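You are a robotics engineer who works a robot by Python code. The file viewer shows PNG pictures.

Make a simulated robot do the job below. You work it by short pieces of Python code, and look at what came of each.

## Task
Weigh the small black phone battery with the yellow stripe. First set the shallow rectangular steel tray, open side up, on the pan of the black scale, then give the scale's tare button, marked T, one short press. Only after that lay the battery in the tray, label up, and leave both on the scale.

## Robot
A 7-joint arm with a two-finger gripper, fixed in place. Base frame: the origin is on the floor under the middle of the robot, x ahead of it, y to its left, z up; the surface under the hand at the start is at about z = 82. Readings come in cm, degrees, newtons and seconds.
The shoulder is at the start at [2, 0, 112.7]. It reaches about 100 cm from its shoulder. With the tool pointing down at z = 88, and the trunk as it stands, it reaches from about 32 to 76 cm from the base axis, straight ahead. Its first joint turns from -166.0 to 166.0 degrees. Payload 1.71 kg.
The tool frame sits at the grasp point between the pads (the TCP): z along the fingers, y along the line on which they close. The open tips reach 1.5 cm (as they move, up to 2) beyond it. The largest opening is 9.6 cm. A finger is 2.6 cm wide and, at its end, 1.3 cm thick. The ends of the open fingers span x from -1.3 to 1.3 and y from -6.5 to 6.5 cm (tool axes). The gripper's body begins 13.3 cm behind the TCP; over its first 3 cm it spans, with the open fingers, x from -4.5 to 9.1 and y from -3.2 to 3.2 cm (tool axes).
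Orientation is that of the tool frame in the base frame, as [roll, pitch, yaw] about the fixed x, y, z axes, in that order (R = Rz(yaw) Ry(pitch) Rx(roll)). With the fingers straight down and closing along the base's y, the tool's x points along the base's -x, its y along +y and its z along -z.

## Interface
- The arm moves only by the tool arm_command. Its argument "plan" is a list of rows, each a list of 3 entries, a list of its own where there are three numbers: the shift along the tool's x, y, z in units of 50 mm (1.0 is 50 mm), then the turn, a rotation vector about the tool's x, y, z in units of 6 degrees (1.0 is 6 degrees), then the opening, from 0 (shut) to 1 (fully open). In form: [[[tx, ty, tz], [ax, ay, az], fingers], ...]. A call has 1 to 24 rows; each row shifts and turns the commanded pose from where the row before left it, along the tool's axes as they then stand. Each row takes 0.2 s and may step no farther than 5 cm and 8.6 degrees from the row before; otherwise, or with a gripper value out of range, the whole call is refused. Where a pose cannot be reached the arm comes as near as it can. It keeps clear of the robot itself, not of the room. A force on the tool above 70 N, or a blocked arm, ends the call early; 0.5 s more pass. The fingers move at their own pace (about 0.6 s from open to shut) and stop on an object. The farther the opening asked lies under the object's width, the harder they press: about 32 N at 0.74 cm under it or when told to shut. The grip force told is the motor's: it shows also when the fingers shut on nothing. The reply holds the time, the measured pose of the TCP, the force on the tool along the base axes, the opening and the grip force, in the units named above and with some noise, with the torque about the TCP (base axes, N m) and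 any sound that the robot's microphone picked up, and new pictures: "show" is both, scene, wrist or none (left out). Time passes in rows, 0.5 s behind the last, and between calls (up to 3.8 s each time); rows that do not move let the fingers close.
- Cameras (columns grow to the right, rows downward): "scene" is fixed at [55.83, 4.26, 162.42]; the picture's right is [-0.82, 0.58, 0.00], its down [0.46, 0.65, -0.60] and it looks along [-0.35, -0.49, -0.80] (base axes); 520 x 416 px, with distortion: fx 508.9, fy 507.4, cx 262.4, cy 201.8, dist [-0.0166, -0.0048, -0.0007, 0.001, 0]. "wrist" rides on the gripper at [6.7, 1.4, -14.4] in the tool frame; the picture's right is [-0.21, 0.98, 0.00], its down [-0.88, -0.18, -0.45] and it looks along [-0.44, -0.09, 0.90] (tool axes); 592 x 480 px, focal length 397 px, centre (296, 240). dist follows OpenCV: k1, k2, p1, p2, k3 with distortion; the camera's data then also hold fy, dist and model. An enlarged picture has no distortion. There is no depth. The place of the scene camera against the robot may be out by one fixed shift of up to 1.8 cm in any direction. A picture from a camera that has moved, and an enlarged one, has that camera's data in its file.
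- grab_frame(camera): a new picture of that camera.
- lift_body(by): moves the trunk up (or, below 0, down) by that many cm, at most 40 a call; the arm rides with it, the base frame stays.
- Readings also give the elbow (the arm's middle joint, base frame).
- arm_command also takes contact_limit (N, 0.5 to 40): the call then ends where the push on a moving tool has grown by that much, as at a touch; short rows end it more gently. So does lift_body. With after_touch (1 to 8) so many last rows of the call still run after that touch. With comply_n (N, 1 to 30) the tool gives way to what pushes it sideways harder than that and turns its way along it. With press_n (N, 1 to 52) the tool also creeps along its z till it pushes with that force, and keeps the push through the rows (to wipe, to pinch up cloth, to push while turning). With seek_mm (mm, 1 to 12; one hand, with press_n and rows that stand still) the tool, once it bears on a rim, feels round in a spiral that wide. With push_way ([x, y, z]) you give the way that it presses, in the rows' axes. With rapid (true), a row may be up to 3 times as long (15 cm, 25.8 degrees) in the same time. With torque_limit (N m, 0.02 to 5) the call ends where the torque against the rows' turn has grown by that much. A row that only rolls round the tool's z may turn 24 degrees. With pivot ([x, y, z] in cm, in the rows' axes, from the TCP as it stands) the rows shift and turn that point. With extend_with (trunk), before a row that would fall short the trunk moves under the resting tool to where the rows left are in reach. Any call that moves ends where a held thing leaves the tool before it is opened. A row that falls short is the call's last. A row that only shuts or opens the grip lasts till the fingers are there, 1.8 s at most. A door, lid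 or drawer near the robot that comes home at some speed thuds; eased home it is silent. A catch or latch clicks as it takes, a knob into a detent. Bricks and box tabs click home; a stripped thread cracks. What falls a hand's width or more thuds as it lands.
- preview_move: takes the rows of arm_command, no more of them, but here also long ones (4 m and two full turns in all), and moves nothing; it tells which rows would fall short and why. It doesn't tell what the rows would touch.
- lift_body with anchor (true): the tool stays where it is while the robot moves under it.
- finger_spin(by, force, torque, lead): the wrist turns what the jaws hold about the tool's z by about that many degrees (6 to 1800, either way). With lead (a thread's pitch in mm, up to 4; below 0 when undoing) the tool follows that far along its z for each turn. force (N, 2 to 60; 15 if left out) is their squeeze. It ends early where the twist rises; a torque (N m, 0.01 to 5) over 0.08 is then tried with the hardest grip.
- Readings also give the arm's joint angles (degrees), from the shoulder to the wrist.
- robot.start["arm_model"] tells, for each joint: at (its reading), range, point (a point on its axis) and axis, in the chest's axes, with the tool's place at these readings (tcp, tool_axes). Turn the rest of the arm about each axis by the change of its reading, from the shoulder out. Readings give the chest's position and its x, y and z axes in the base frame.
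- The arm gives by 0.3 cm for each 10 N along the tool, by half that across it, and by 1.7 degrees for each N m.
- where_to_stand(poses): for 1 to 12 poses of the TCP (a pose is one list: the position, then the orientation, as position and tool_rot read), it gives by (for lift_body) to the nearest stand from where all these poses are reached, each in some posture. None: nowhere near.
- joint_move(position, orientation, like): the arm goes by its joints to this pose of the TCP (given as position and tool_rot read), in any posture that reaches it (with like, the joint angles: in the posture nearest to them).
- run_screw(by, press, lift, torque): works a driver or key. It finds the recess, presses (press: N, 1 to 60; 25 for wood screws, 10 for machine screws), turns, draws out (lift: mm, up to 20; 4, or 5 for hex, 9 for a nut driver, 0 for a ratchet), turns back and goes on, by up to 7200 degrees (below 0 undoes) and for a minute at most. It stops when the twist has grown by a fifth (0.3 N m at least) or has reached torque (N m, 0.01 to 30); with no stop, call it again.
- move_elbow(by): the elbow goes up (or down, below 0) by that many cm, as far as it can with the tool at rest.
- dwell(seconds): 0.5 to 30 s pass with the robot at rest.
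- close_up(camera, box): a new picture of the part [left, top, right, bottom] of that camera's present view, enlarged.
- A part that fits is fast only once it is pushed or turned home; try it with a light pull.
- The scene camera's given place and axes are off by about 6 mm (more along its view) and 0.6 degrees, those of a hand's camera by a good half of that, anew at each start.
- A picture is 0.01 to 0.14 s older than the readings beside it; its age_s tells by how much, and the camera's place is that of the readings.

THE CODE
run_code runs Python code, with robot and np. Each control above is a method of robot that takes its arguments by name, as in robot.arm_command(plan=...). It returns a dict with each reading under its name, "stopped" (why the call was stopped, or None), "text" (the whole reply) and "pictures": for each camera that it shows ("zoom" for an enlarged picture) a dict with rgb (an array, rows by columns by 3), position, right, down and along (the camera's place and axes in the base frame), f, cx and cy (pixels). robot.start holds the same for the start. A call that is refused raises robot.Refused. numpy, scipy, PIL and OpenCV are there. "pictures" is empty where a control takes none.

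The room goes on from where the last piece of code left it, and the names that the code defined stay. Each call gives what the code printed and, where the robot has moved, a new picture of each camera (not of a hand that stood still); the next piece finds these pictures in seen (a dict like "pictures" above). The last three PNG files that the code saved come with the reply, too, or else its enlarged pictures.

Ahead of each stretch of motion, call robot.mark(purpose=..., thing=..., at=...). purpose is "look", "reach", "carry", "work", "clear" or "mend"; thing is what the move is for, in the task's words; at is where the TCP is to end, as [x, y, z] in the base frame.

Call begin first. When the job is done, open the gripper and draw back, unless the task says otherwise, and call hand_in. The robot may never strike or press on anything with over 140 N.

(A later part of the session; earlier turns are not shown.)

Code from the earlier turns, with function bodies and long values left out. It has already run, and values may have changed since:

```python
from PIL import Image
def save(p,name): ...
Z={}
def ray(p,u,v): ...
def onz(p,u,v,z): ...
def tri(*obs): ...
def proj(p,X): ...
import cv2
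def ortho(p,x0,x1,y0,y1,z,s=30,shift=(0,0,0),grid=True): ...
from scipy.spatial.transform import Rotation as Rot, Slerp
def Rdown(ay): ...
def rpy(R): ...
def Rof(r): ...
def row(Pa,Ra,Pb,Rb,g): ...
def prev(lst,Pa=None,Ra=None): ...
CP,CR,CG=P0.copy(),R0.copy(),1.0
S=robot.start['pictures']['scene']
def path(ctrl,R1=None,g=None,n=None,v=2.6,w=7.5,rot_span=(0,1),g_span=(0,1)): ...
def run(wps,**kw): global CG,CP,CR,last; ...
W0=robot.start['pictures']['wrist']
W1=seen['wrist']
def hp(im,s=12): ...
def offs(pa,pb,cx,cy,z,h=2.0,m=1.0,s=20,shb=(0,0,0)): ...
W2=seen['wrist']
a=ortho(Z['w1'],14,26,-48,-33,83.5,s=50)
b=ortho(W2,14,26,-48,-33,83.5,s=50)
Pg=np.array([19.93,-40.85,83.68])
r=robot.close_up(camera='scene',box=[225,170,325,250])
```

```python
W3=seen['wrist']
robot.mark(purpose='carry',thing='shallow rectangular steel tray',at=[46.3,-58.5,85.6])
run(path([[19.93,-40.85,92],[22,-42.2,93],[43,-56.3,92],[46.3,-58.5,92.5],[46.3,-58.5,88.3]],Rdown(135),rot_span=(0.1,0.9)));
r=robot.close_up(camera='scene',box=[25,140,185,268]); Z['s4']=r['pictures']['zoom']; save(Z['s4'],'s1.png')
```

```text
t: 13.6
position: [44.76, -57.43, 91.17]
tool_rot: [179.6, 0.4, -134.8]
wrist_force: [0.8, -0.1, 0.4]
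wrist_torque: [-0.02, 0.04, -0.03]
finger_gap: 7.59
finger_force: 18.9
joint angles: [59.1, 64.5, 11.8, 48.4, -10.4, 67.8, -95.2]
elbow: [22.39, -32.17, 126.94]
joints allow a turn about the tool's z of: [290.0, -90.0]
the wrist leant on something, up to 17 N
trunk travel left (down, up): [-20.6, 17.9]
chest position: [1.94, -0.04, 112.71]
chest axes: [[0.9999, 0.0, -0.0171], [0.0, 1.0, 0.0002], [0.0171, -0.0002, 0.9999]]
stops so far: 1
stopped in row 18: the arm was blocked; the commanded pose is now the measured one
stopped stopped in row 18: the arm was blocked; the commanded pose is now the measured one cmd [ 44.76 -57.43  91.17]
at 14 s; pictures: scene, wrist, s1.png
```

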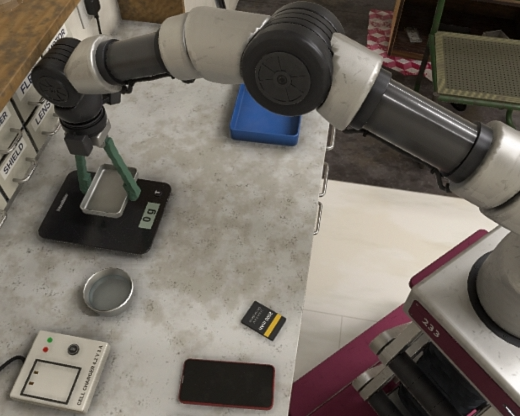

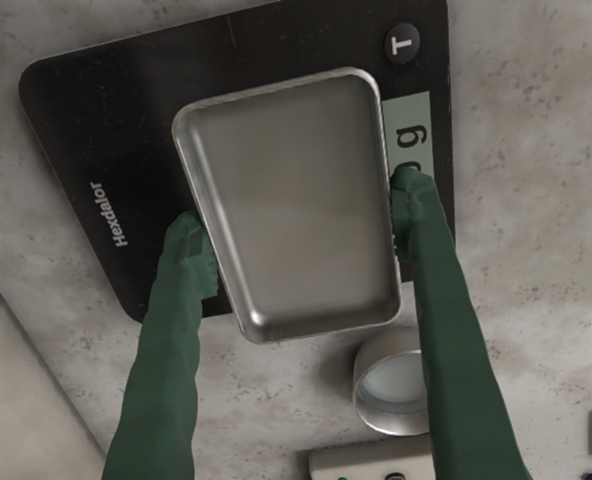

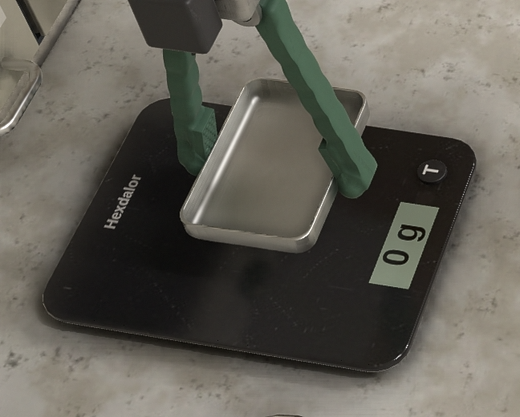

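```python
W4=seen['wrist'];S4=seen['scene'];L4=last
r=robot.close_up(camera='scene',box=[0,0,180,144]); Z['s4b']=r['pictures']['zoom']
im=np.asarray(Z['s4b']['rgb']).astype(np.float32); im=(255*(im/255)**0.6).astype(np.uint8)
Image.fromarray(cv2.resize(im,None,fx=2,fy=2,interpolation=cv2.INTER_CUBIC)).save('s1.png')
r=robot.close_up(camera='scene',box=[5,20,105,100]); Z['s4c']=r['pictures']['zoom']
im=np.asarray(Z['s4c']['rgb']).astype(np.float32); im=(255*(im/255)**0.6).astype(np.uint8)
Image.fromarray(cv2.resize(im,None,fx=2,fy=2,interpolation=cv2.INTER_CUBIC)).save('s2.png')
Image.fromarray(cv2.resize(np.asarray(S['rgb']).astype(np.uint8)[:240,:220],None,fx=4,fy=4,interpolation=cv2.INTER_CUBIC)).save('s3.png')
AM=robot.start['arm_model']
def fk(q,rd=None):
    rd=rd or last
    pts=np.array(AM['point'],float);ax=np.array(AM['axis'],float);tcp=np.array(AM['tcp'],float);T=np.array(AM['tool_axes'],float)
    for i in range(7):
        Rr=Rot.from_rotvec(ax[i]/np.linalg.norm(ax[i])*(q[i]-AM['at'][i]),degrees=True).as_matrix();o=pts[i].copy()
        pts[i+1:]=(pts[i+1:]-o)@Rr.T+o;ax[i+1:]=ax[i+1:]@Rr.T;tcp=Rr@(tcp-o)+o;T=T@Rr.T
    A=np.array(rd['chest axes']);c=np.array(rd['chest position'])
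    return pts@A+c,ax@A,tcp@A+c,T@A
for x in fk(last['joint angles']): print(x)
print(fk(robot.start['joint angles'],robot.start)[2])
```

```text
[[  2.07  -0.04  95.81]
 [  2.08  -0.04 112.76]
 [  7.68  -9.39 117.95]
 [ 22.26 -32.2  126.67]
 [ 29.08 -41.4  126.12]
 [ 42.86 -57.61 117.51]
 [ 42.96 -57.55 110.51]]
[[-0.    0.   -1.  ]
 [ 0.86  0.51 -0.  ]
 [ 0.46 -0.77  0.43]
 [ 0.79  0.58  0.18]
 [ 0.6  -0.71 -0.38]
 [ 0.77  0.64  0.02]
 [ 0.02  0.01 -1.  ]]
[ 43.24 -57.38  91.81]
[[-0.7  -0.71 -0.02]
 [-0.71  0.7  -0.  ]
 [ 0.02  0.01 -1.  ]]
[ 23.6  -45.03 109.13]
at 14 s; pictures: s1.png, s2.png, s3.png
```

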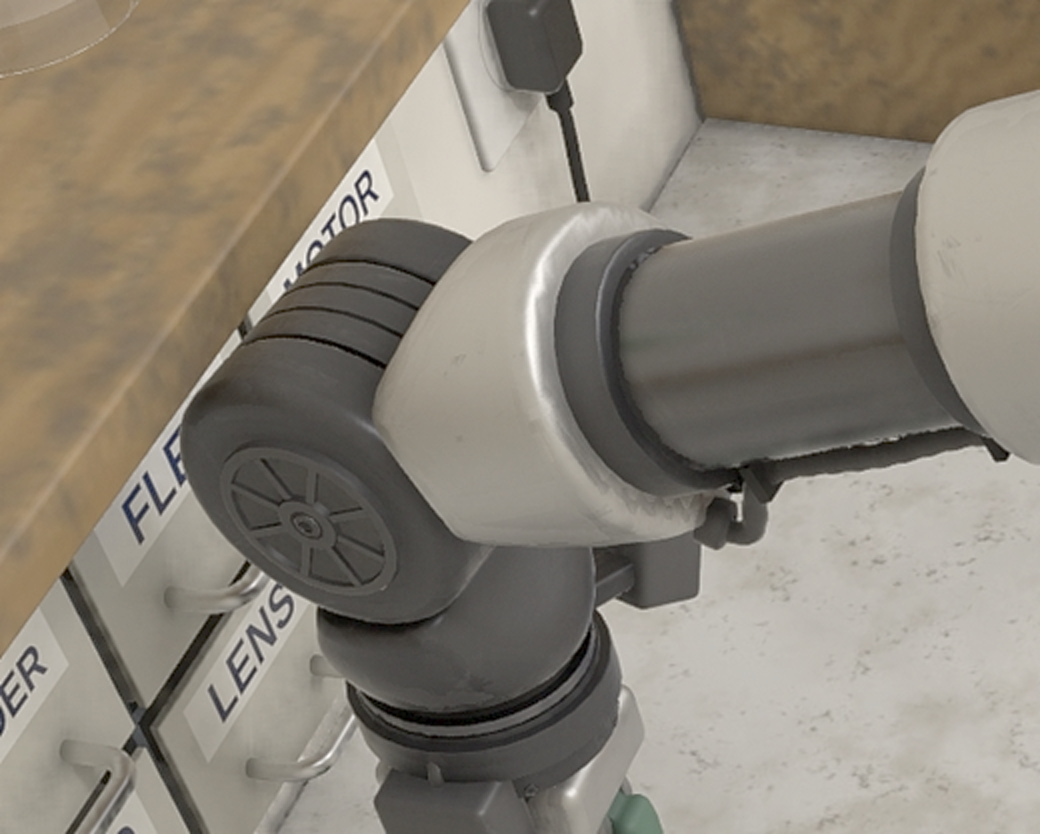

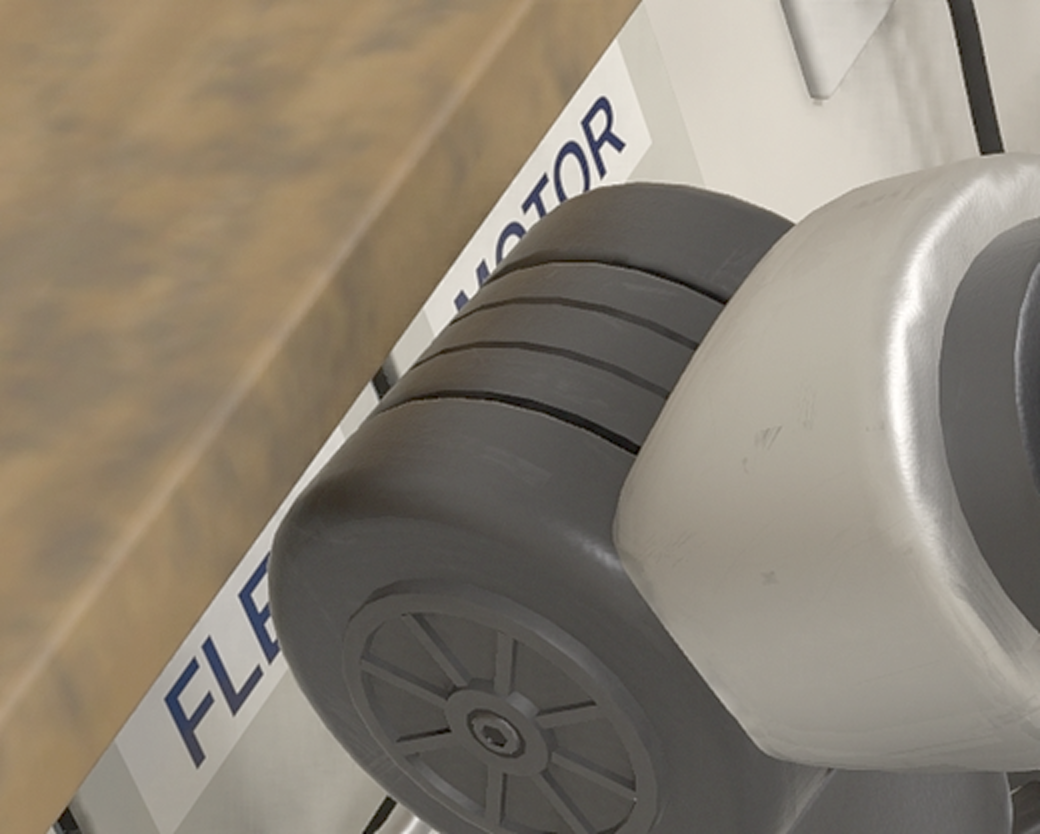

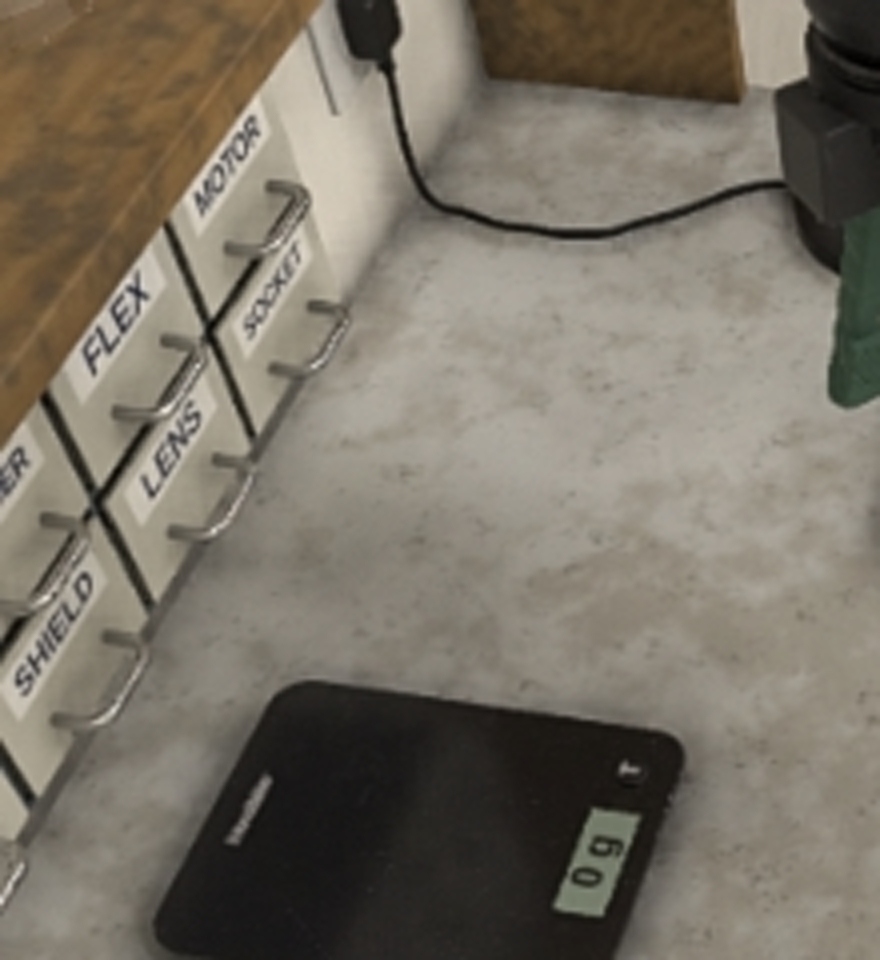

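```python
SH=np.array([-0.85,1.05,0])
def shifted(p,sh=None):
    q=dict(p);q['position']=np.array(p['position'])+(SH if sh is None else sh);return q
Ss=shifted(S)
e1,e2=onz(Ss,341,38,81.8),onz(Ss,288.5,415,81.8);d=(e2-e1)/np.linalg.norm(e2-e1);print('bench dir',np.degrees(np.arctan2(d[1],d[0])))
Zs=shifted(Z['s4b'])
for z in (115,119,123):
    a,b=onz(Zs,0,326,z),onz(Zs,234,0,z);dd=(a-b)/np.linalg.norm(a-b);print(z,a,b,np.degrees(np.arctan2(dd[1],dd[0])))
N=np.array([d[1],-d[0],0]);print('N',N,'bench edge n',e1@N)
print('side panel front n',onz(Ss,186,25.5,81.8)@N,'wall n',onz(Ss,121,19,81.8)@N,'drawer n',onz(Ss,37,152,82.3)@N)
for z in (113,115,117,119,121,123):
    print(z,'lower edge n',onz(Zs,100,187,z)@N,'upper edge n',onz(Zs,100,143,z)@N)
Pw=np.array(last['position'])-25.7*Rof(last)[:,2];print('wrist centre',Pw,Pw@N,proj(Zs,Pw)*2,'goal n',np.array([46.3,-58.5,0])@N,'button n',np.array([36.6,-56.8,0])@N)
sv=(CP,CR);CP,CR=Pg,Rdown(179.2)
for i,w in enumerate(path([[19.93,-40.85,92],[22,-42.2,93],[43,-56.3,92],[46.3,-58.5,92.5],[46.3,-58.5,88.3]],Rdown(135),rot_span=(0.1,0.9))):
    if i>13: print(i+1,w[0],w[0]@N)
CP,CR=sv
a=ortho(W4,32,60,-74,-44,83.6,s=25);b=ortho(Z['w_scale'],32,60,-74,-44,83.6,s=25)
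Image.fromarray(np.hstack([a,b])).save('o1.png')
```

```text
bench dir 44.81351218294475
115 [ 54.86 -56.67 115.  ] [ 34.85 -76.23 115.  ] 44.360925185672386
119 [ 54.87 -51.44 119.  ] [ 36.55 -69.35 119.  ] 44.3609251856724
123 [ 54.88 -46.21 123.  ] [ 38.25 -62.48 123.  ] 44.360925185672386
N [ 0.7  -0.71  0.  ] bench edge n 34.64472315484954
side panel front n 76.04249544529824 wall n 94.2254966704796 drawer n 94.97445482875783
113 lower edge n 80.6189958462047 upper edge n 82.30298123861854
115 lower edge n 78.77213441978576 upper edge n 80.38796985702301
117 lower edge n 76.92527299336682 upper edge n 78.47295847542748
119 lower edge n 75.07841156694789 upper edge n 76.55794709383194
121 lower edge n 73.23155014052897 upper edge n 74.64293571223641
123 lower edge n 71.38468871411003 upper edge n 72.72792433064086
wrist centre [ 44.76 -57.68 116.87] 72.46864382763641 [367.54 406.46] goal n 74.13247650991889 button n 66.08991394931024
15 [ 42.39 -55.88  91.5 ] 69.51630301534487
16 [ 44.24 -57.12  91.03] 71.7023560859535
17 [ 45.57 -58.01  90.29] 73.27327584558003
18 [ 46.19 -58.42  89.29] 73.99951601252346
19 [ 46.29 -58.5   88.55] 74.12638263637118
20 [ 46.3 -58.5  88.3] 74.13247650991889
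at 14 s; pictures: o1.png
```

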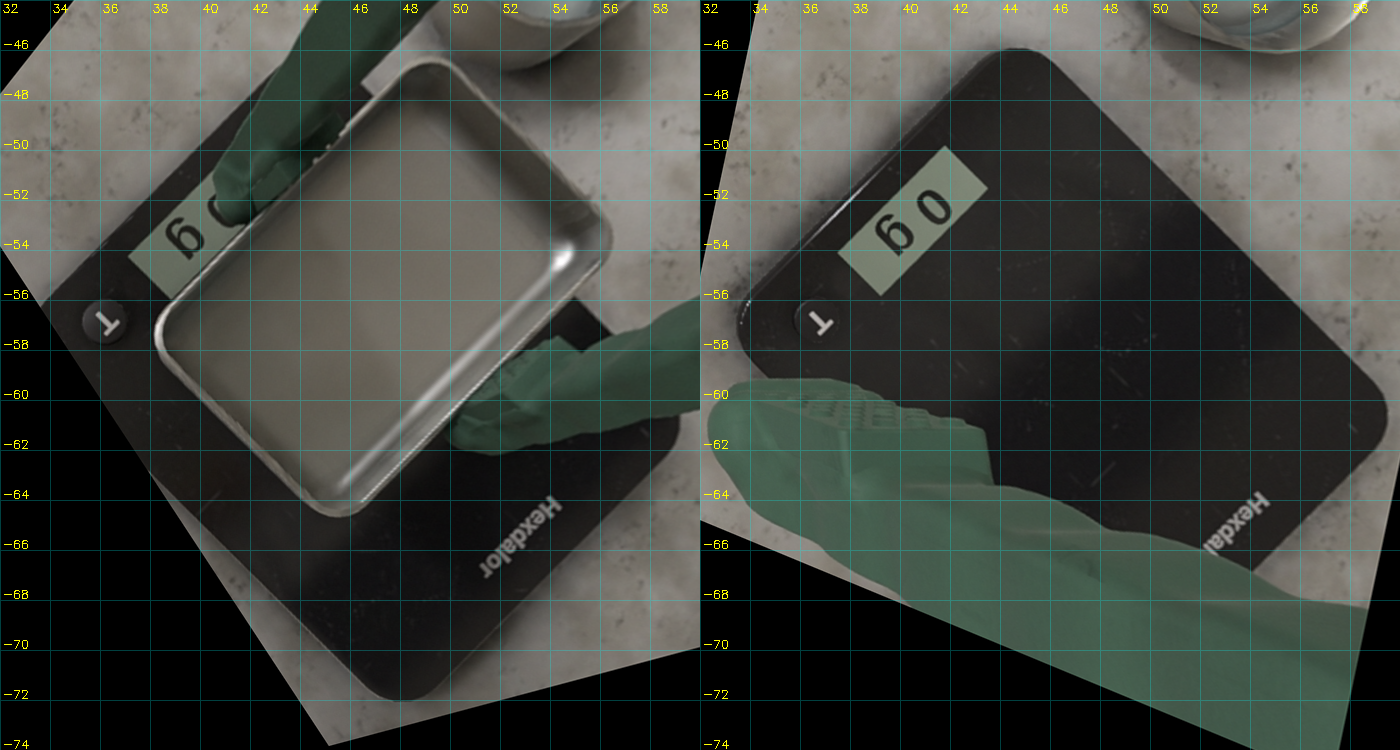

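```python
def shelf_clear(P,R):
    out=[]
    for back,rad in [(25.7,3.75),(22,3.9),(18,4.6)]:
        w=np.array(P)-back*R[:,2];dn=max(76.0-w@N,0);dz=max(118.0-w[2],w[2]-119.7,0);out.append(np.hypot(dn,dz)-rad)
    return min(out)
PT=np.array([45.7,-58.2])
robot.mark(purpose='carry',thing='shallow rectangular steel tray',at=[45.7,-58.2,85.7])
wp=path([[44.5,-57.15,88.6],[*PT,88.0],[*PT,86.4]],Rdown(135),n=10)
wp=wp[:-1]+[(np.array([*PT,z]),Rdown(135),CG) for z in np.arange(86.3,84.9,-0.14)]
print([round(shelf_clear(P,R),1) for P,R,g in wp])
run(wp,contact_limit=2.0);
r=robot.close_up(camera='scene',box=[55,160,185,264]); Z['s5']=r['pictures']['zoom']; save(Z['s5'],'s1.png')
```

```text
[np.float64(0.0), np.float64(0.2), np.float64(0.5), np.float64(0.8), np.float64(1.1), np.float64(1.4), np.float64(1.8), np.float64(2.2), np.float64(2.5), np.float64(2.8), np.float64(2.9), np.float64(3.0), np.float64(3.1), np.float64(3.3), np.float64(3.4), np.float64(3.5), np.float64(3.7), np.float64(3.8), np.float64(3.9)]
t: 18.0
position: [45.62, -58.11, 85.47]
tool_rot: [-179.9, -0.1, -135.3]
wrist_force: [0.1, 0.0, -0.2]
wrist_torque: [0.0, 0.06, 0.0]
finger_gap: 7.59
finger_force: 19.5
joint angles: [58.1, 70.8, 11.1, 44.0, -10.9, 65.2, -94.6]
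elbow: [23.58, -32.83, 122.33]
joints allow a turn about the tool's z of: [280.0, -80.0]
trunk travel left (down, up): [-20.6, 17.9]
chest position: [1.89, -0.02, 112.71]
chest axes: [[0.9999, 0.0, -0.0167], [0.0, 1.0, 0.0001], [0.0167, -0.0001, 0.9999]]
stops so far: 1
stopped in row 17: the force on the tool changed by as much as was asked; the commanded pose now lies on the row's line, as far along as the tool got
stopped stopped in row 17: the force on the tool changed by as much as was asked; the commanded pose now lies on the row's line, as far along as the tool got cmd [ 45.62 -58.11  85.47]
at 18 s; pictures: scene, wrist, s1.png
```

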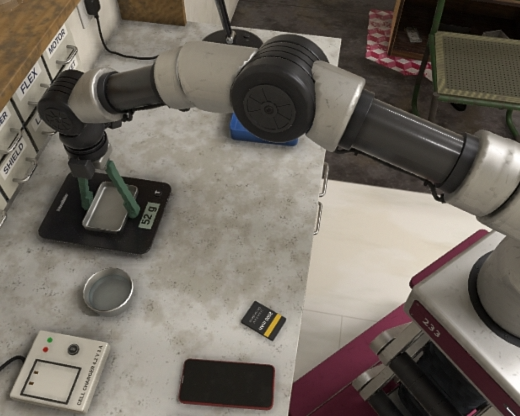

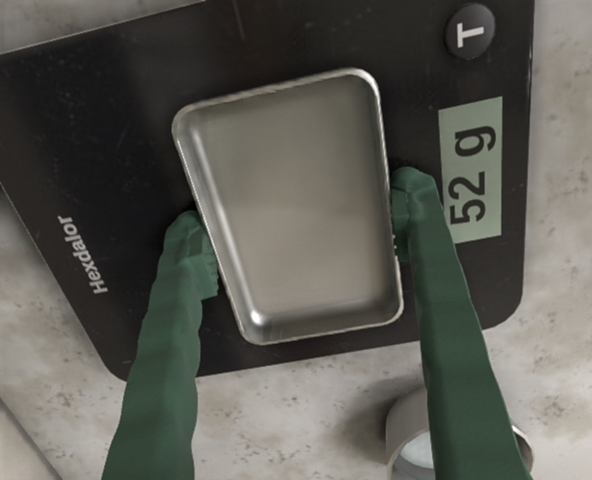

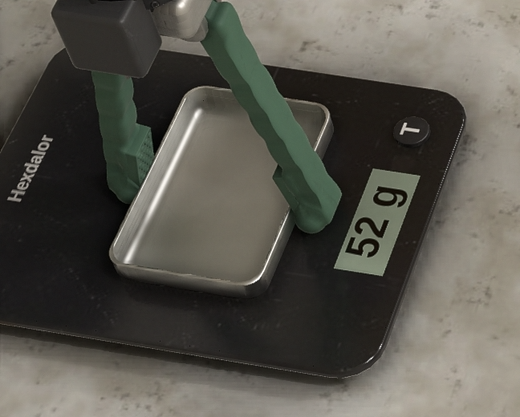

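```python
W5=seen['wrist']
CP=np.array([*PT,85.45]);CR=Rdown(135)
r=robot.close_up(camera='wrist',box=[410,0,530,97]); Z['w5b']=r['pictures']['zoom']; save(Z['w5b'],'w1.png')
robot.mark(purpose='clear',thing='shallow rectangular steel tray',at=[45.6,-58.1,87.7])
P=CP.copy()
wp=[(P,CR,0.82),(P,CR,0.9),(P,CR,0.95),(P+[0,0,0.2],CR,0.95),(P+[0,0,0.8],CR,0.95),(P+[0,0,1.6],CR,0.95),(P+[-0.1,0.1,2.25],CR,0.95)]
print([round(float(shelf_clear(P,R)),1) for P,R,g in wp])
run(wp,show='wrist');W6=last['pictures']['wrist'];save(W6,'w2.png')
if not last['stopped']:
    robot.mark(purpose='reach',thing="scale's tare button marked T",at=[36.4,-56.95,87.6])
    wp=path([[44.8,-57.6,88.8],[38,-56.95,90.2],[36.4,-56.95,89.8],[36.4,-56.95,87.8]],Rdown(132),0.0,n=10,g_span=(0.15,0.85))
    print([round(float(shelf_clear(P,R)),1) for P,R,g in wp])
    run(wp)
r=robot.close_up(camera='scene',box=[70,150,190,246]); Z['s7']=r['pictures']['zoom']; save(Z['s7'],'s1.png')
```

```text
[3.5, 3.5, 3.5, 3.4, 2.8, 2.1, 1.6]
t: 20.1
position: [45.68, -58.26, 87.85]
tool_rot: [179.8, 0.2, -135.3]
wrist_force: [0.5, 0.2, 0.2]
wrist_torque: [-0.05, 0.03, -0.03]
finger_gap: 9.1
finger_force: 0.0
joint angles: [58.3, 69.2, 11.4, 43.5, -10.5, 67.6, -94.9]
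elbow: [23.07, -32.89, 123.57]
joints allow a turn about the tool's z of: [280.0, -80.0]
trunk travel left (down, up): [-20.6, 17.9]
chest position: [1.85, -0.07, 112.63]
chest axes: [[0.9999, 0.0, -0.0166], [0.0, 1.0, 0.0001], [0.0166, -0.0001, 0.9999]]
stops so far: 1
stopped None cmd [ 45.6 -58.1  87.7]
[1.5, 1.6, 2.0, 2.7, 3.6, 4.5, 5.5, 6.6, 7.0, 7.2]
t: 22.5
position: [36.38, -56.85, 87.88]
tool_rot: [-179.5, -0.2, -138.2]
wrist_force: [-0.4, -0.1, -0.3]
wrist_torque: [-0.01, -0.01, 0.03]
finger_gap: 0.02
finger_force: 30.1
joint angles: [65.8, 57.7, 10.7, 69.5, -10.4, 52.8, -95.6]
elbow: [17.51, -32.37, 130.99]
joints allow a turn about the tool's z of: [300.0, -100.0]
trunk travel left (down, up): [-20.6, 17.9]
chest position: [1.86, -0.06, 112.63]
chest axes: [[0.9999, 0.0, -0.0167], [0.0, 1.0, 0.0], [0.0167, 0.0, 0.9999]]
stops so far: 1
stopped None cmd [ 36.4  -56.95  87.8 ]
at 22 s; pictures: scene, wrist, w1.png, w2.png, s1.png
```

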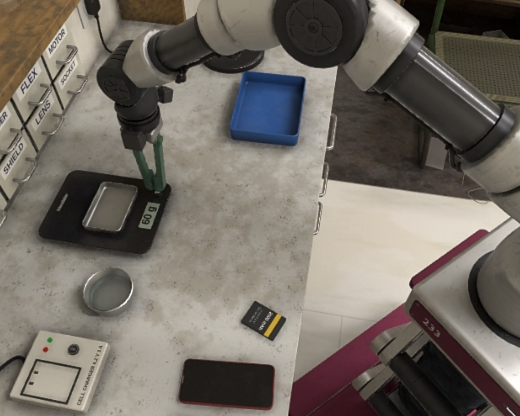

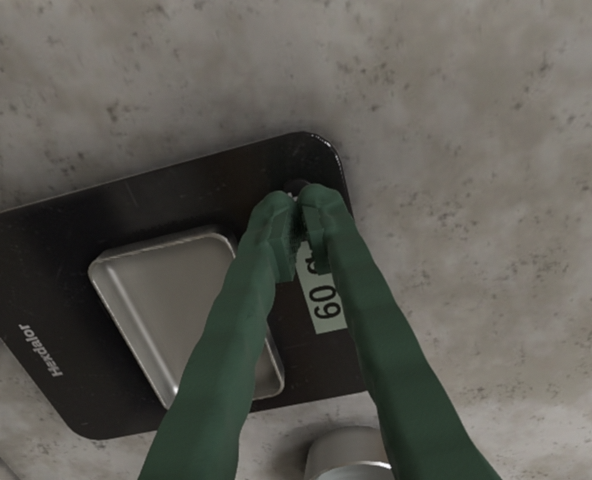

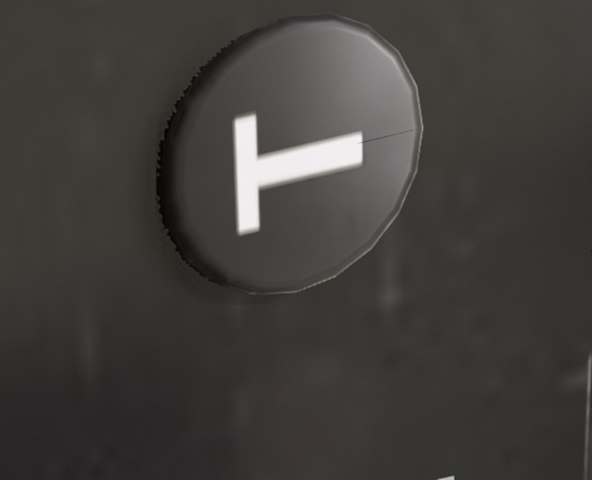

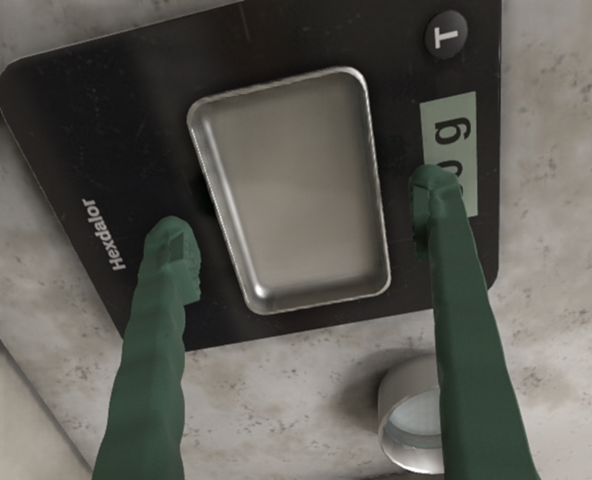

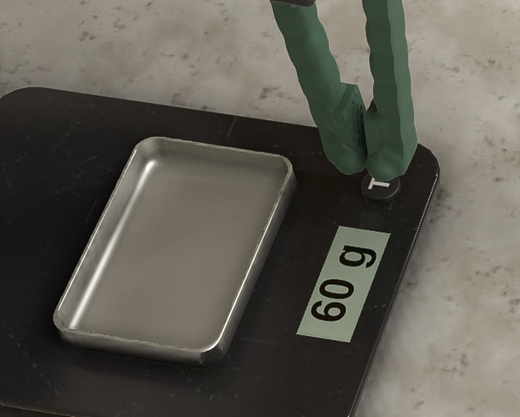

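```python
W7=seen['wrist'];S7=seen['scene'];L7=last
def bright(p,name,g=0.65,k=2):
    im=np.asarray(p['rgb']).astype(np.float32); im=(255*(im/255)**g).astype(np.uint8)
    Image.fromarray(cv2.resize(im,None,fx=k,fy=k,interpolation=cv2.INTER_CUBIC)).save(name)
r=robot.close_up(camera='wrist',box=[225,165,375,287]); Z['w7']=r['pictures']['zoom']; bright(Z['w7'],'w1.png')
r=robot.close_up(camera='scene',box=[125,160,185,208]); Z['s7b']=r['pictures']['zoom']; bright(Z['s7b'],'s1.png')
ims=[ortho(p,33,41,-60,-52,83.85,s=45) for p in (Z['w_scale'],W4,W5,W6,Z['w7'],shifted(Z['s7b']))]
Image.fromarray(np.vstack([np.hstack(ims[:3]),np.hstack(ims[3:])])).save('o1.png')
```

```text
at 22 s; pictures: w1.png, s1.png, o1.png
```

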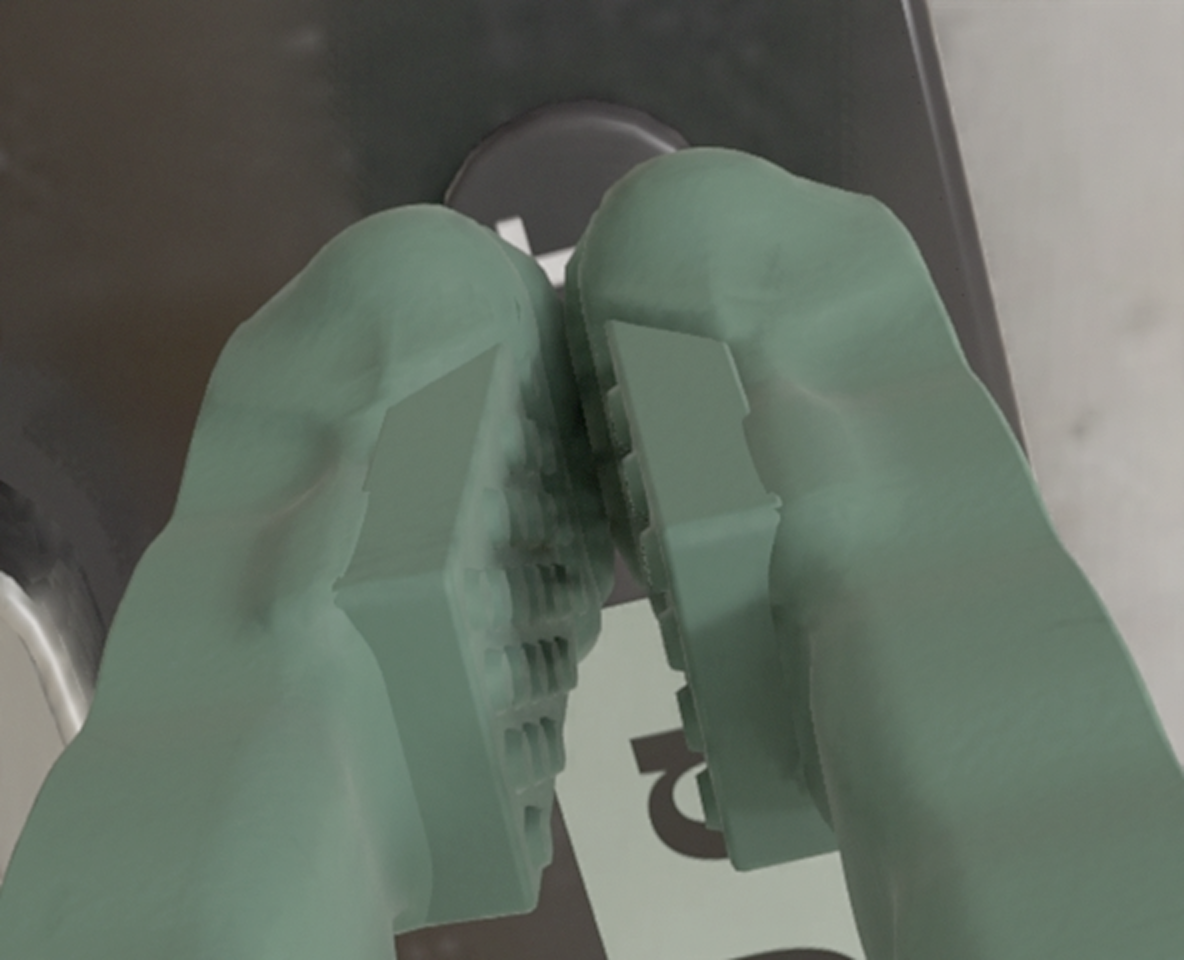

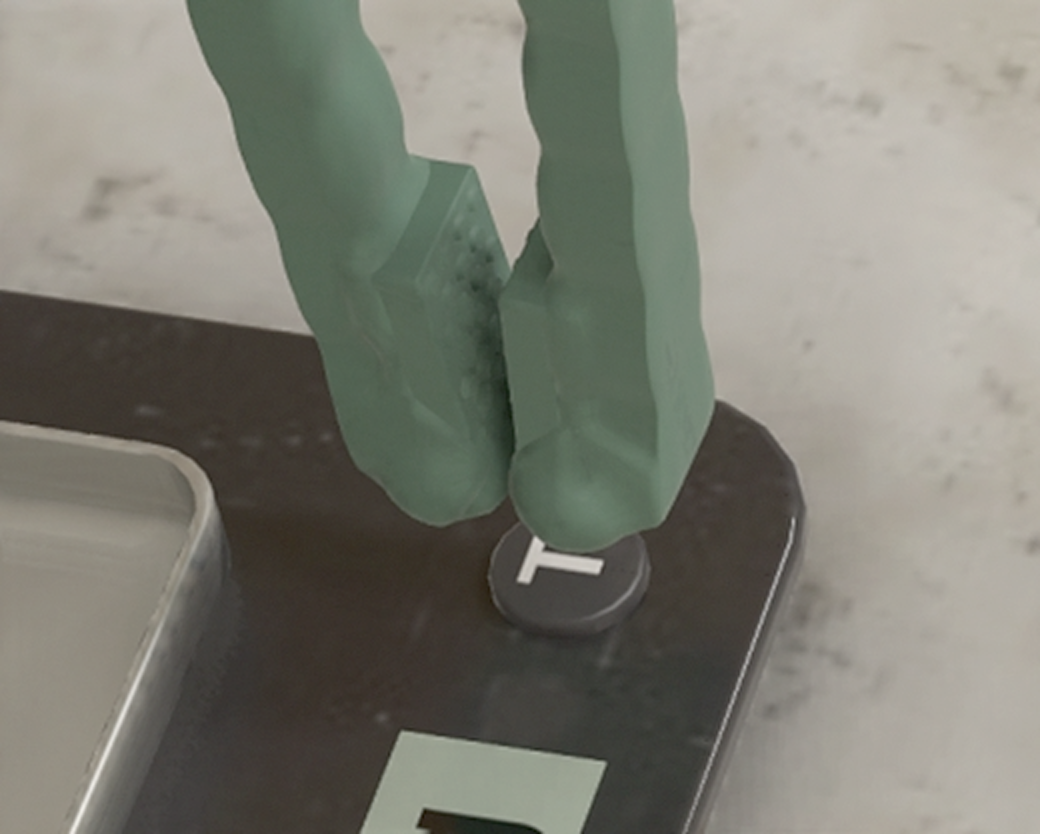

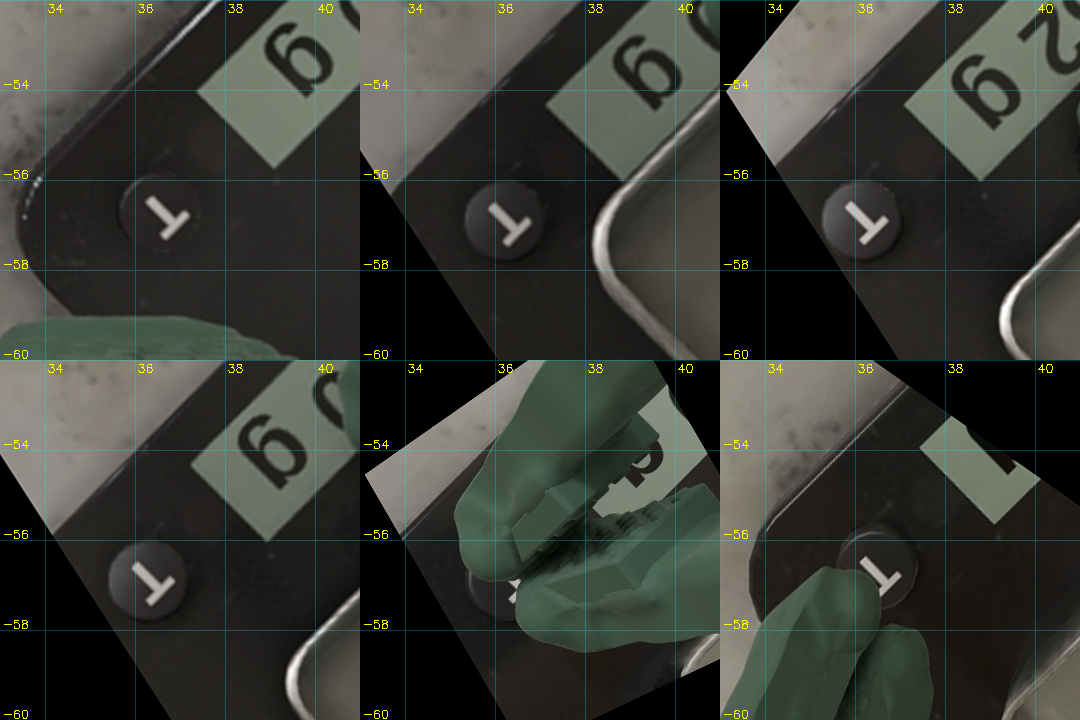

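```python
PB=np.array([36.35,-57.0])
robot.mark(purpose='work',thing="scale's tare button marked T",at=[36.35,-57.0,85.7])
zs=[87.4,86.9,86.5,86.25]+list(np.arange(86.1,85.1,-0.15));zl=zs[-1]
zs+=[zl+1.0,zl+2.2,zl+3.0]
run([(np.array([*PB,z]),CR,0.0) for z in zs],contact_limit=3.5,after_touch=3);
r=robot.close_up(camera='scene',box=[70,150,190,246]); Z['s8']=r['pictures']['zoom']; save(Z['s8'],'s1.png')
```

```text
t: 26.1
position: [36.14, -56.9, 88.74]
tool_rot: [-179.5, -0.2, -138.2]
wrist_force: [0.5, 0.5, 0.1]
wrist_torque: [0.02, 0.02, -0.03]
finger_gap: 0.02
finger_force: 30.0
joint angles: [66.1, 56.8, 10.8, 69.8, -10.4, 53.2, -95.9]
elbow: [17.36, -32.18, 131.32]
joints allow a turn about the tool's z of: [300.0, -100.0]
a touch in row 10; it went on from row 12
trunk travel left (down, up): [-20.6, 17.9]
chest position: [1.85, -0.07, 112.63]
chest axes: [[0.9999, 0.0, -0.0166], [0.0, 1.0, 0.0001], [0.0166, -0.0001, 0.9999]]
heard: click
stops so far: 1
stopped None cmd [ 36.35 -57.    88.2 ]
at 26 s; pictures: scene, wrist, s1.png
```

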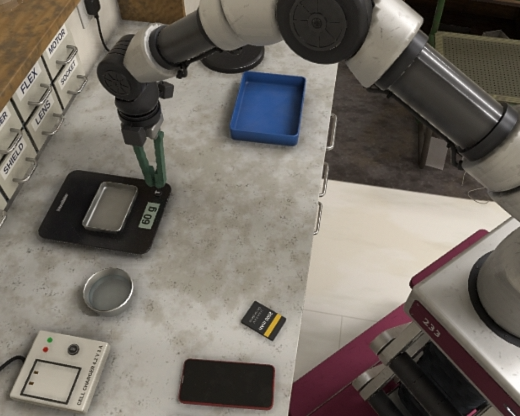

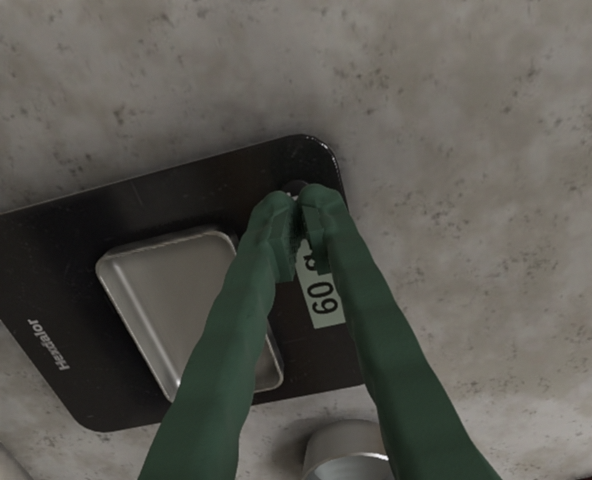

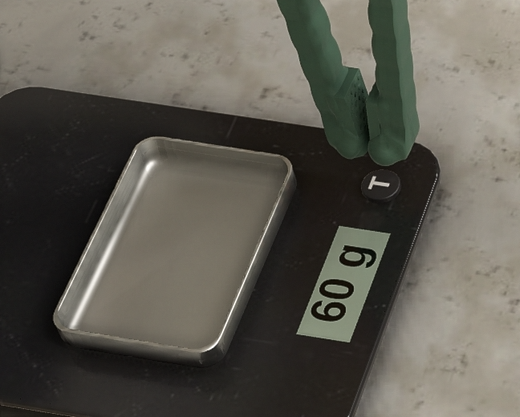

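```python
r=robot.dwell(seconds=1.0);print(r['text']);L8=r
r=robot.close_up(camera='scene',box=[70,150,190,246]); Z['s9']=r['pictures']['zoom']; save(Z['s9'],'s1.png')
```

```text
t: 27.1
position: [36.14, -56.89, 88.73]
tool_rot: [-179.5, -0.2, -138.2]
wrist_force: [0.2, -1.1, -0.2]
mean force: [0.06, -0.06, 0.16]
wrist_torque: [-0.01, -0.02, -0.01]
finger_gap: 0.02
finger_force: 29.5
joint angles: [66.1, 56.9, 10.8, 69.8, -10.4, 53.3, -95.9]
elbow: [17.36, -32.18, 131.32]
trunk travel left (down, up): [-20.6, 17.9]
chest position: [1.85, -0.06, 112.63]
chest axes: [[0.9999, 0.0, -0.0166], [0.0, 1.0, 0.0001], [0.0166, -0.0001, 0.9999]]
stops so far: 1
at 27 s; pictures: scene, wrist, s1.png
```

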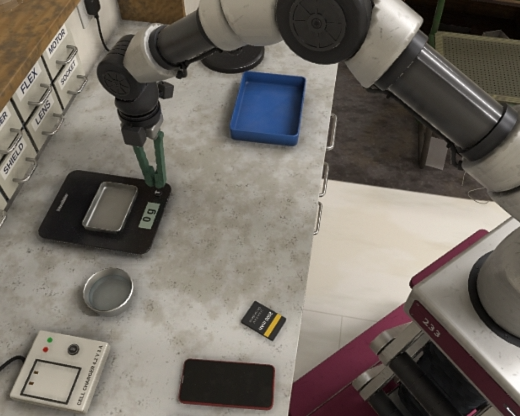

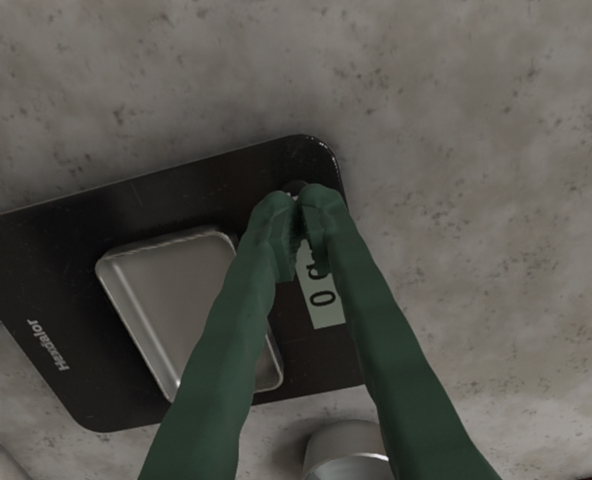

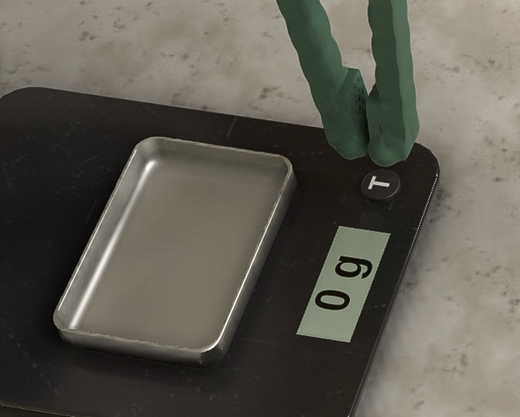

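```python
W8=seen['wrist']
c=np.array([onz(Z['w_bat'],*q,82.3) for q in [(101,254),(396,78),(471,257),(186,421)]]);print(c,c.mean(0))
dl=(c[1]-c[0]+c[2]-c[3])/2;print(np.degrees(np.arctan2(dl[1],dl[0])),np.linalg.norm(dl))
BC=c.mean(0)[:2]+[0,-0.2]
CP=np.array([36.18,-56.93,88.68]);CR=Rdown(132);CG=0.0
robot.mark(purpose='reach',thing='small black phone battery with the yellow stripe',at=[float(BC[0]),float(BC[1]),83.7])
run(path([[36.1,-56,92],[*(BC+[0.2,-3]),93],[*BC,92],[*BC,87.0]],Rdown(112.9),0.82,g_span=(0.15,0.7),rot_span=(0.05,0.9)));
r=robot.close_up(camera='wrist',box=[170,90,450,317]); Z['w9']=r['pictures']['zoom']; save(Z['w9'],'w1.png')
a=ortho(Z['w9'],28,41,-30,-17,82.3,s=45);b=ortho(Z['w_bat'],28,41,-30,-17,82.3,s=45)
Image.fromarray(np.hstack([a,b])).save('o1.png')
```

```text
[[ 33.48 -26.96  82.3 ]
 [ 31.01 -21.08  82.3 ]
 [ 35.17 -19.31  82.3 ]
 [ 37.68 -25.15  82.3 ]] [ 34.33 -23.12  82.3 ]
113.02914632533948 6.370872630172633
t: 31.1
position: [34.37, -23.14, 86.93]
tool_rot: [-180.0, 0.0, -157.2]
wrist_force: [0.3, -0.3, -0.2]
wrist_torque: [0.02, 0.01, 0.01]
finger_gap: 7.93
finger_force: 0.0
joint angles: [40.5, 32.7, 3.9, 130.9, -5.6, 15.7, -54.7]
elbow: [21.38, -15.7, 144.53]
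joints allow a turn about the tool's z of: [300.0, -180.0]
trunk travel left (down, up): [-20.6, 17.9]
chest position: [1.85, -0.05, 112.63]
chest axes: [[0.9999, 0.0, -0.0166], [0.0, 1.0, 0.0], [0.0166, 0.0, 0.9999]]
stops so far: 1
stopped None cmd [ 34.33 -23.32  87.  ]
at 31 s; pictures: scene, wrist, w1.png, o1.png
```

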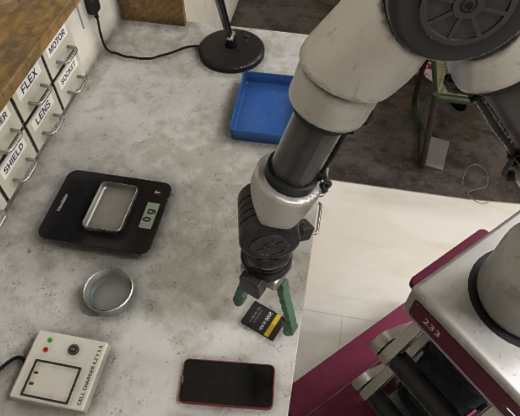

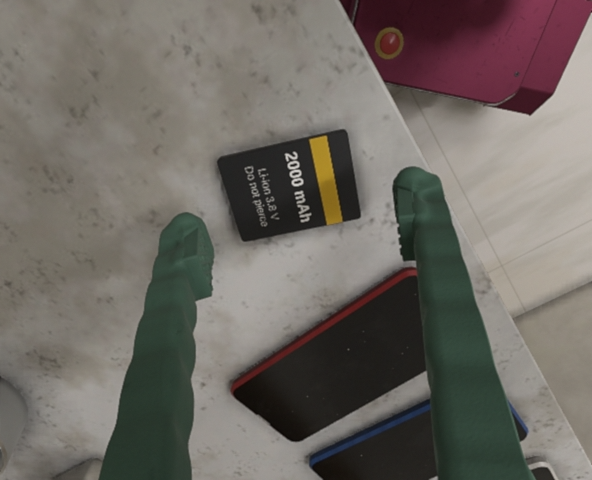

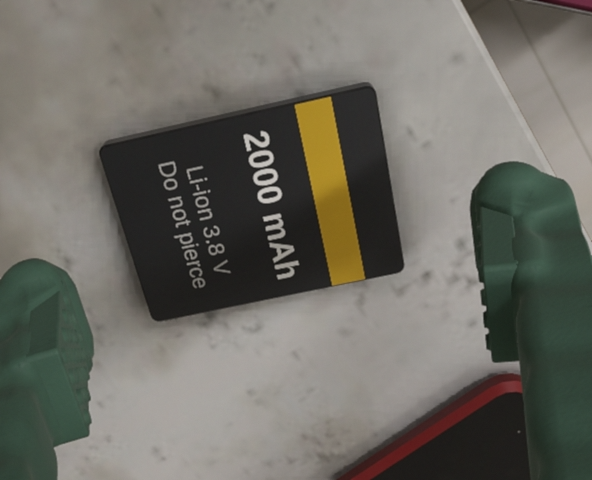

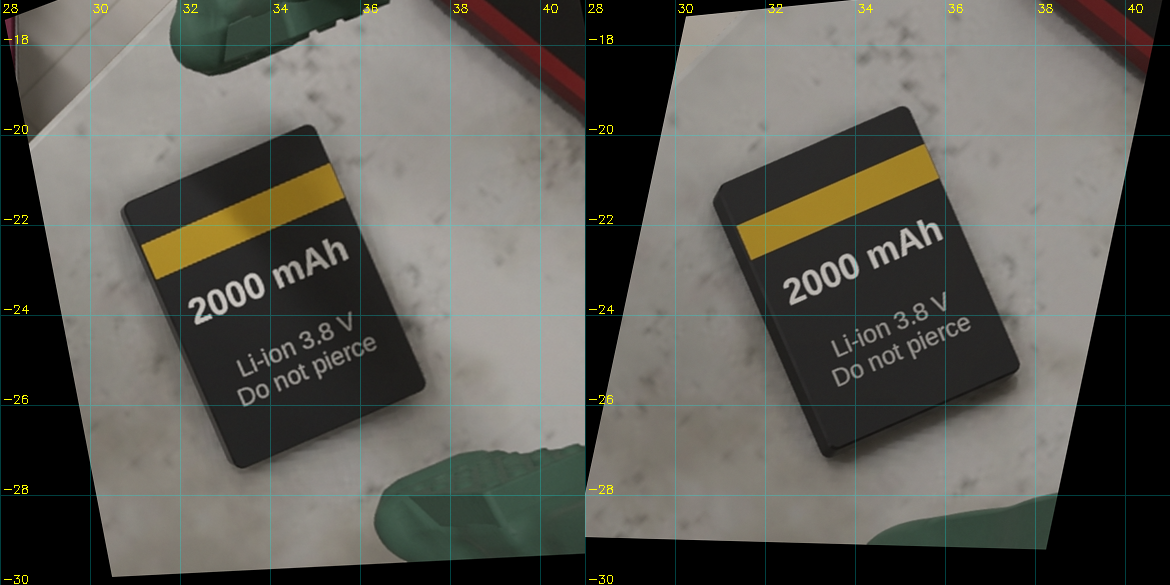

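```python
W9=seen['wrist'];L9=last
def totool(p,rd):
    R=Rof(rd);q=dict(p);q['position']=R.T@(np.array(p['position'])-rd['position'])
    for k in('right','down','along'): q[k]=R.T@p[k]
    return q
T7=totool(Z['w7'],L7);print(T7['position'])
print('midplane',onz(T7,560/2,290/2,1.35),onz(T7,616/2,555/2,1.35))
print('tip ends',onz(T7,420/2,205/2,1.1),onz(T7,700/2,148/2,1.1))
for z in (-1.2,-1.0,-0.8,-0.6): print(z,'pad top corners',[onz(T7,u/2,v/2,z) for u,v in [(447,580),(533,908),(668,535),(740,868)]])
# feature tracks on the bench / pan between wrist views
from scipy.optimize import least_squares
V=[W0,W1,W2,W4,W5,W6,W7,W9]
def gmask(p):
    im=np.asarray(p['rgb']).astype(int);return im
obs=[]
def inview(p,X,h):
    for dx in(-h,h):
        for dy in(-h,h):
            u,v=proj(p,X+[dx,dy,0])
            if not(2<u<590 and 2<v<478) or (X-p['position'])@p['along']<=0: return False
    im=ortho(p,X[0]-h,X[0]+h,X[1]-h,X[1]+h,X[2],8,grid=False).astype(int)
    return im.min()>55 and np.abs(im[...,0]-im[...,1]).max()<22 and im.max()<195
for i in range(len(V)):
    for j in range(i+1,len(V)):
        k=0
        for x in np.arange(12,66,2.5):
            for y in np.arange(-80,-10,2.5):
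                X=np.array([x,y,81.9])
                if X@N<37.5 or (13<x<27 and -49<y<-33): continue
                if inview(V[i],X,1.6) and inview(V[j],X,1.9):
                    o=offs(V[i],V[j],x,y,81.9,h=1.5,m=0.9,s=20)
                    if o[2]>0.85: obs.append((i,j,proj(V[i],X),proj(V[j],X+[o[0],o[1],0])));k+=1
        if k: print(i,j,k,end='; ')
Tc=totool(W9,L9);Cm=np.column_stack([Tc['right'],Tc['down'],Tc['along']])
def corr(p,e,dv=np.zeros(6)):
    A=np.column_stack([p['right'],p['down'],p['along']]);Rt=A@Cm.T
    A2=Rt@Rot.from_rotvec(e[3:6]+dv[3:],degrees=True).as_matrix()@Cm
    q=dict(p);q['position']=np.array(p['position'])+Rt@(e[:3]+dv[:3]);q['right'],q['down'],q['along']=A2.T;return q
def res(x):
    Q=[corr(p,x[:6],x[7+6*i:13+6*i]) for i,p in enumerate(V)]
    out=[(onz(Q[i],*a,x[6])-onz(Q[j],*b,x[6]))[:2]/0.04 for i,j,a,b in obs]
    t=totool(corr(Z['w7'],x[:6]),L7)
    out.append(np.array([onz(t,280,145,1.35)[1],onz(t,308,277.5,1.35)[1]])/0.04)
    out+= [x[:3]/0.25,x[3:6]/0.3,(x[7:].reshape(-1,6)/[.04,.04,.04,.06,.06,.06]).ravel()]
    return np.concatenate(out)
x0=np.zeros(7+6*len(V));x0[6]=81.9
sol=least_squares(res,x0,loss='soft_l1');E=sol.x[:6];ZT=sol.x[6]
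print('\nE',E,'bench z',ZT,'rms',np.sqrt(np.mean(sol.fun**2)));print(sol.x[7:].reshape(-1,6))
for a,b in [((294,104),(310,128)),((331,96.5),(349,106)),((366,279),(427,282)),((331,286),(389,303))]:
    print(tri((corr(Z['w9'],E),*a),(corr(Z['w_bat'],E),*b)))
c=np.array([onz(corr(Z['w9'],E),*q,ZT+0.5) for q in [(99,148),(375,86),(405,271),(152,322)]]);print(c,c.mean(0))
dl=(c[1]-c[0]+c[2]-c[3])/2;print(np.degrees(np.arctan2(dl[1],dl[0])),np.linalg.norm(dl),np.linalg.norm(c[2]-c[1]))
```

```text
[  6.73   1.36 -14.35]
midplane [0.84 0.12 1.35] [-0.77  0.11  1.35]
tip ends [ 1.54 -0.47  1.1 ] [1.55 1.01 1.1 ]
-1.2 pad top corners [array([ 0.49, -0.49, -1.2 ]), array([-1.37, -0.48, -1.2 ]), array([ 0.5 ,  0.57, -1.2 ]), array([-1.35,  0.57, -1.2 ])]
-1.0 pad top corners [array([ 0.39, -0.52, -1.  ]), array([-1.49, -0.51, -1.  ]), array([ 0.41,  0.55, -1.  ]), array([-1.47,  0.56, -1.  ])]
-0.8 pad top corners [array([ 0.3 , -0.55, -0.8 ]), array([-1.61, -0.53, -0.8 ]), array([ 0.31,  0.54, -0.8 ]), array([-1.6 ,  0.54, -0.8 ])]
-0.6 pad top corners [array([ 0.2 , -0.58, -0.6 ]), array([-1.74, -0.56, -0.6 ]), array([ 0.22,  0.53, -0.6 ]), array([-1.72,  0.53, -0.6 ])]
0 1 17; 0 2 4; 0 3 18; 0 4 4; 0 5 7; 0 6 21; 0 7 6; 1 2 4; 1 6 4; 1 7 3; 2 7 1; 3 4 6; 3 5 11; 3 6 8; 3 7 2; 4 5 7; 4 6 1; 6 7 2; 
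E [-0.04 -0.08 -0.02  0.02  0.01  0.24] bench z 82.03262601145886 rms 1.2739169938684933
[[ 0.04 -0.06  0.01  0.11  0.07 -0.03]
 [-0.    0.03  0.16 -0.06  0.01  0.02]
 [ 0.03 -0.03 -0.04  0.03 -0.    0.02]
 [-0.01  0.   -0.01 -0.01 -0.01  0.02]
 [-0.02 -0.02 -0.03  0.02 -0.05  0.01]
 [ 0.04  0.05  0.02 -0.04  0.03  0.  ]
 [-0.02  0.01  0.01 -0.01 -0.   -0.01]
 [-0.08  0.02 -0.01 -0.01 -0.04 -0.02]]
(array([ 31.41, -23.37,  83.28]), [array([ 0.08, -0.02,  0.01]), array([-0.08,  0.02, -0.01])])
(array([ 31.11, -22.64,  83.31]), [array([ 0.08, -0.03,  0.01]), array([-0.08,  0.03, -0.01])])
(array([ 35.19, -20.84,  83.15]), [array([ 0.11, -0.  ,  0.04]), array([-0.11,  0.  , -0.04])])
(array([ 35.48, -21.62,  83.22]), [array([0.09, 0.  , 0.04]), array([-0.09, -0.  , -0.04])])
[[ 33.28 -27.46  82.53]
 [ 30.77 -21.62  82.53]
 [ 34.93 -19.83  82.53]
 [ 37.46 -25.72  82.53]] [ 34.11 -23.66  82.53]
113.25960358994018 6.379416894876939 4.535625446312107
at 31 s; pictures: none, as the robot has not moved
```

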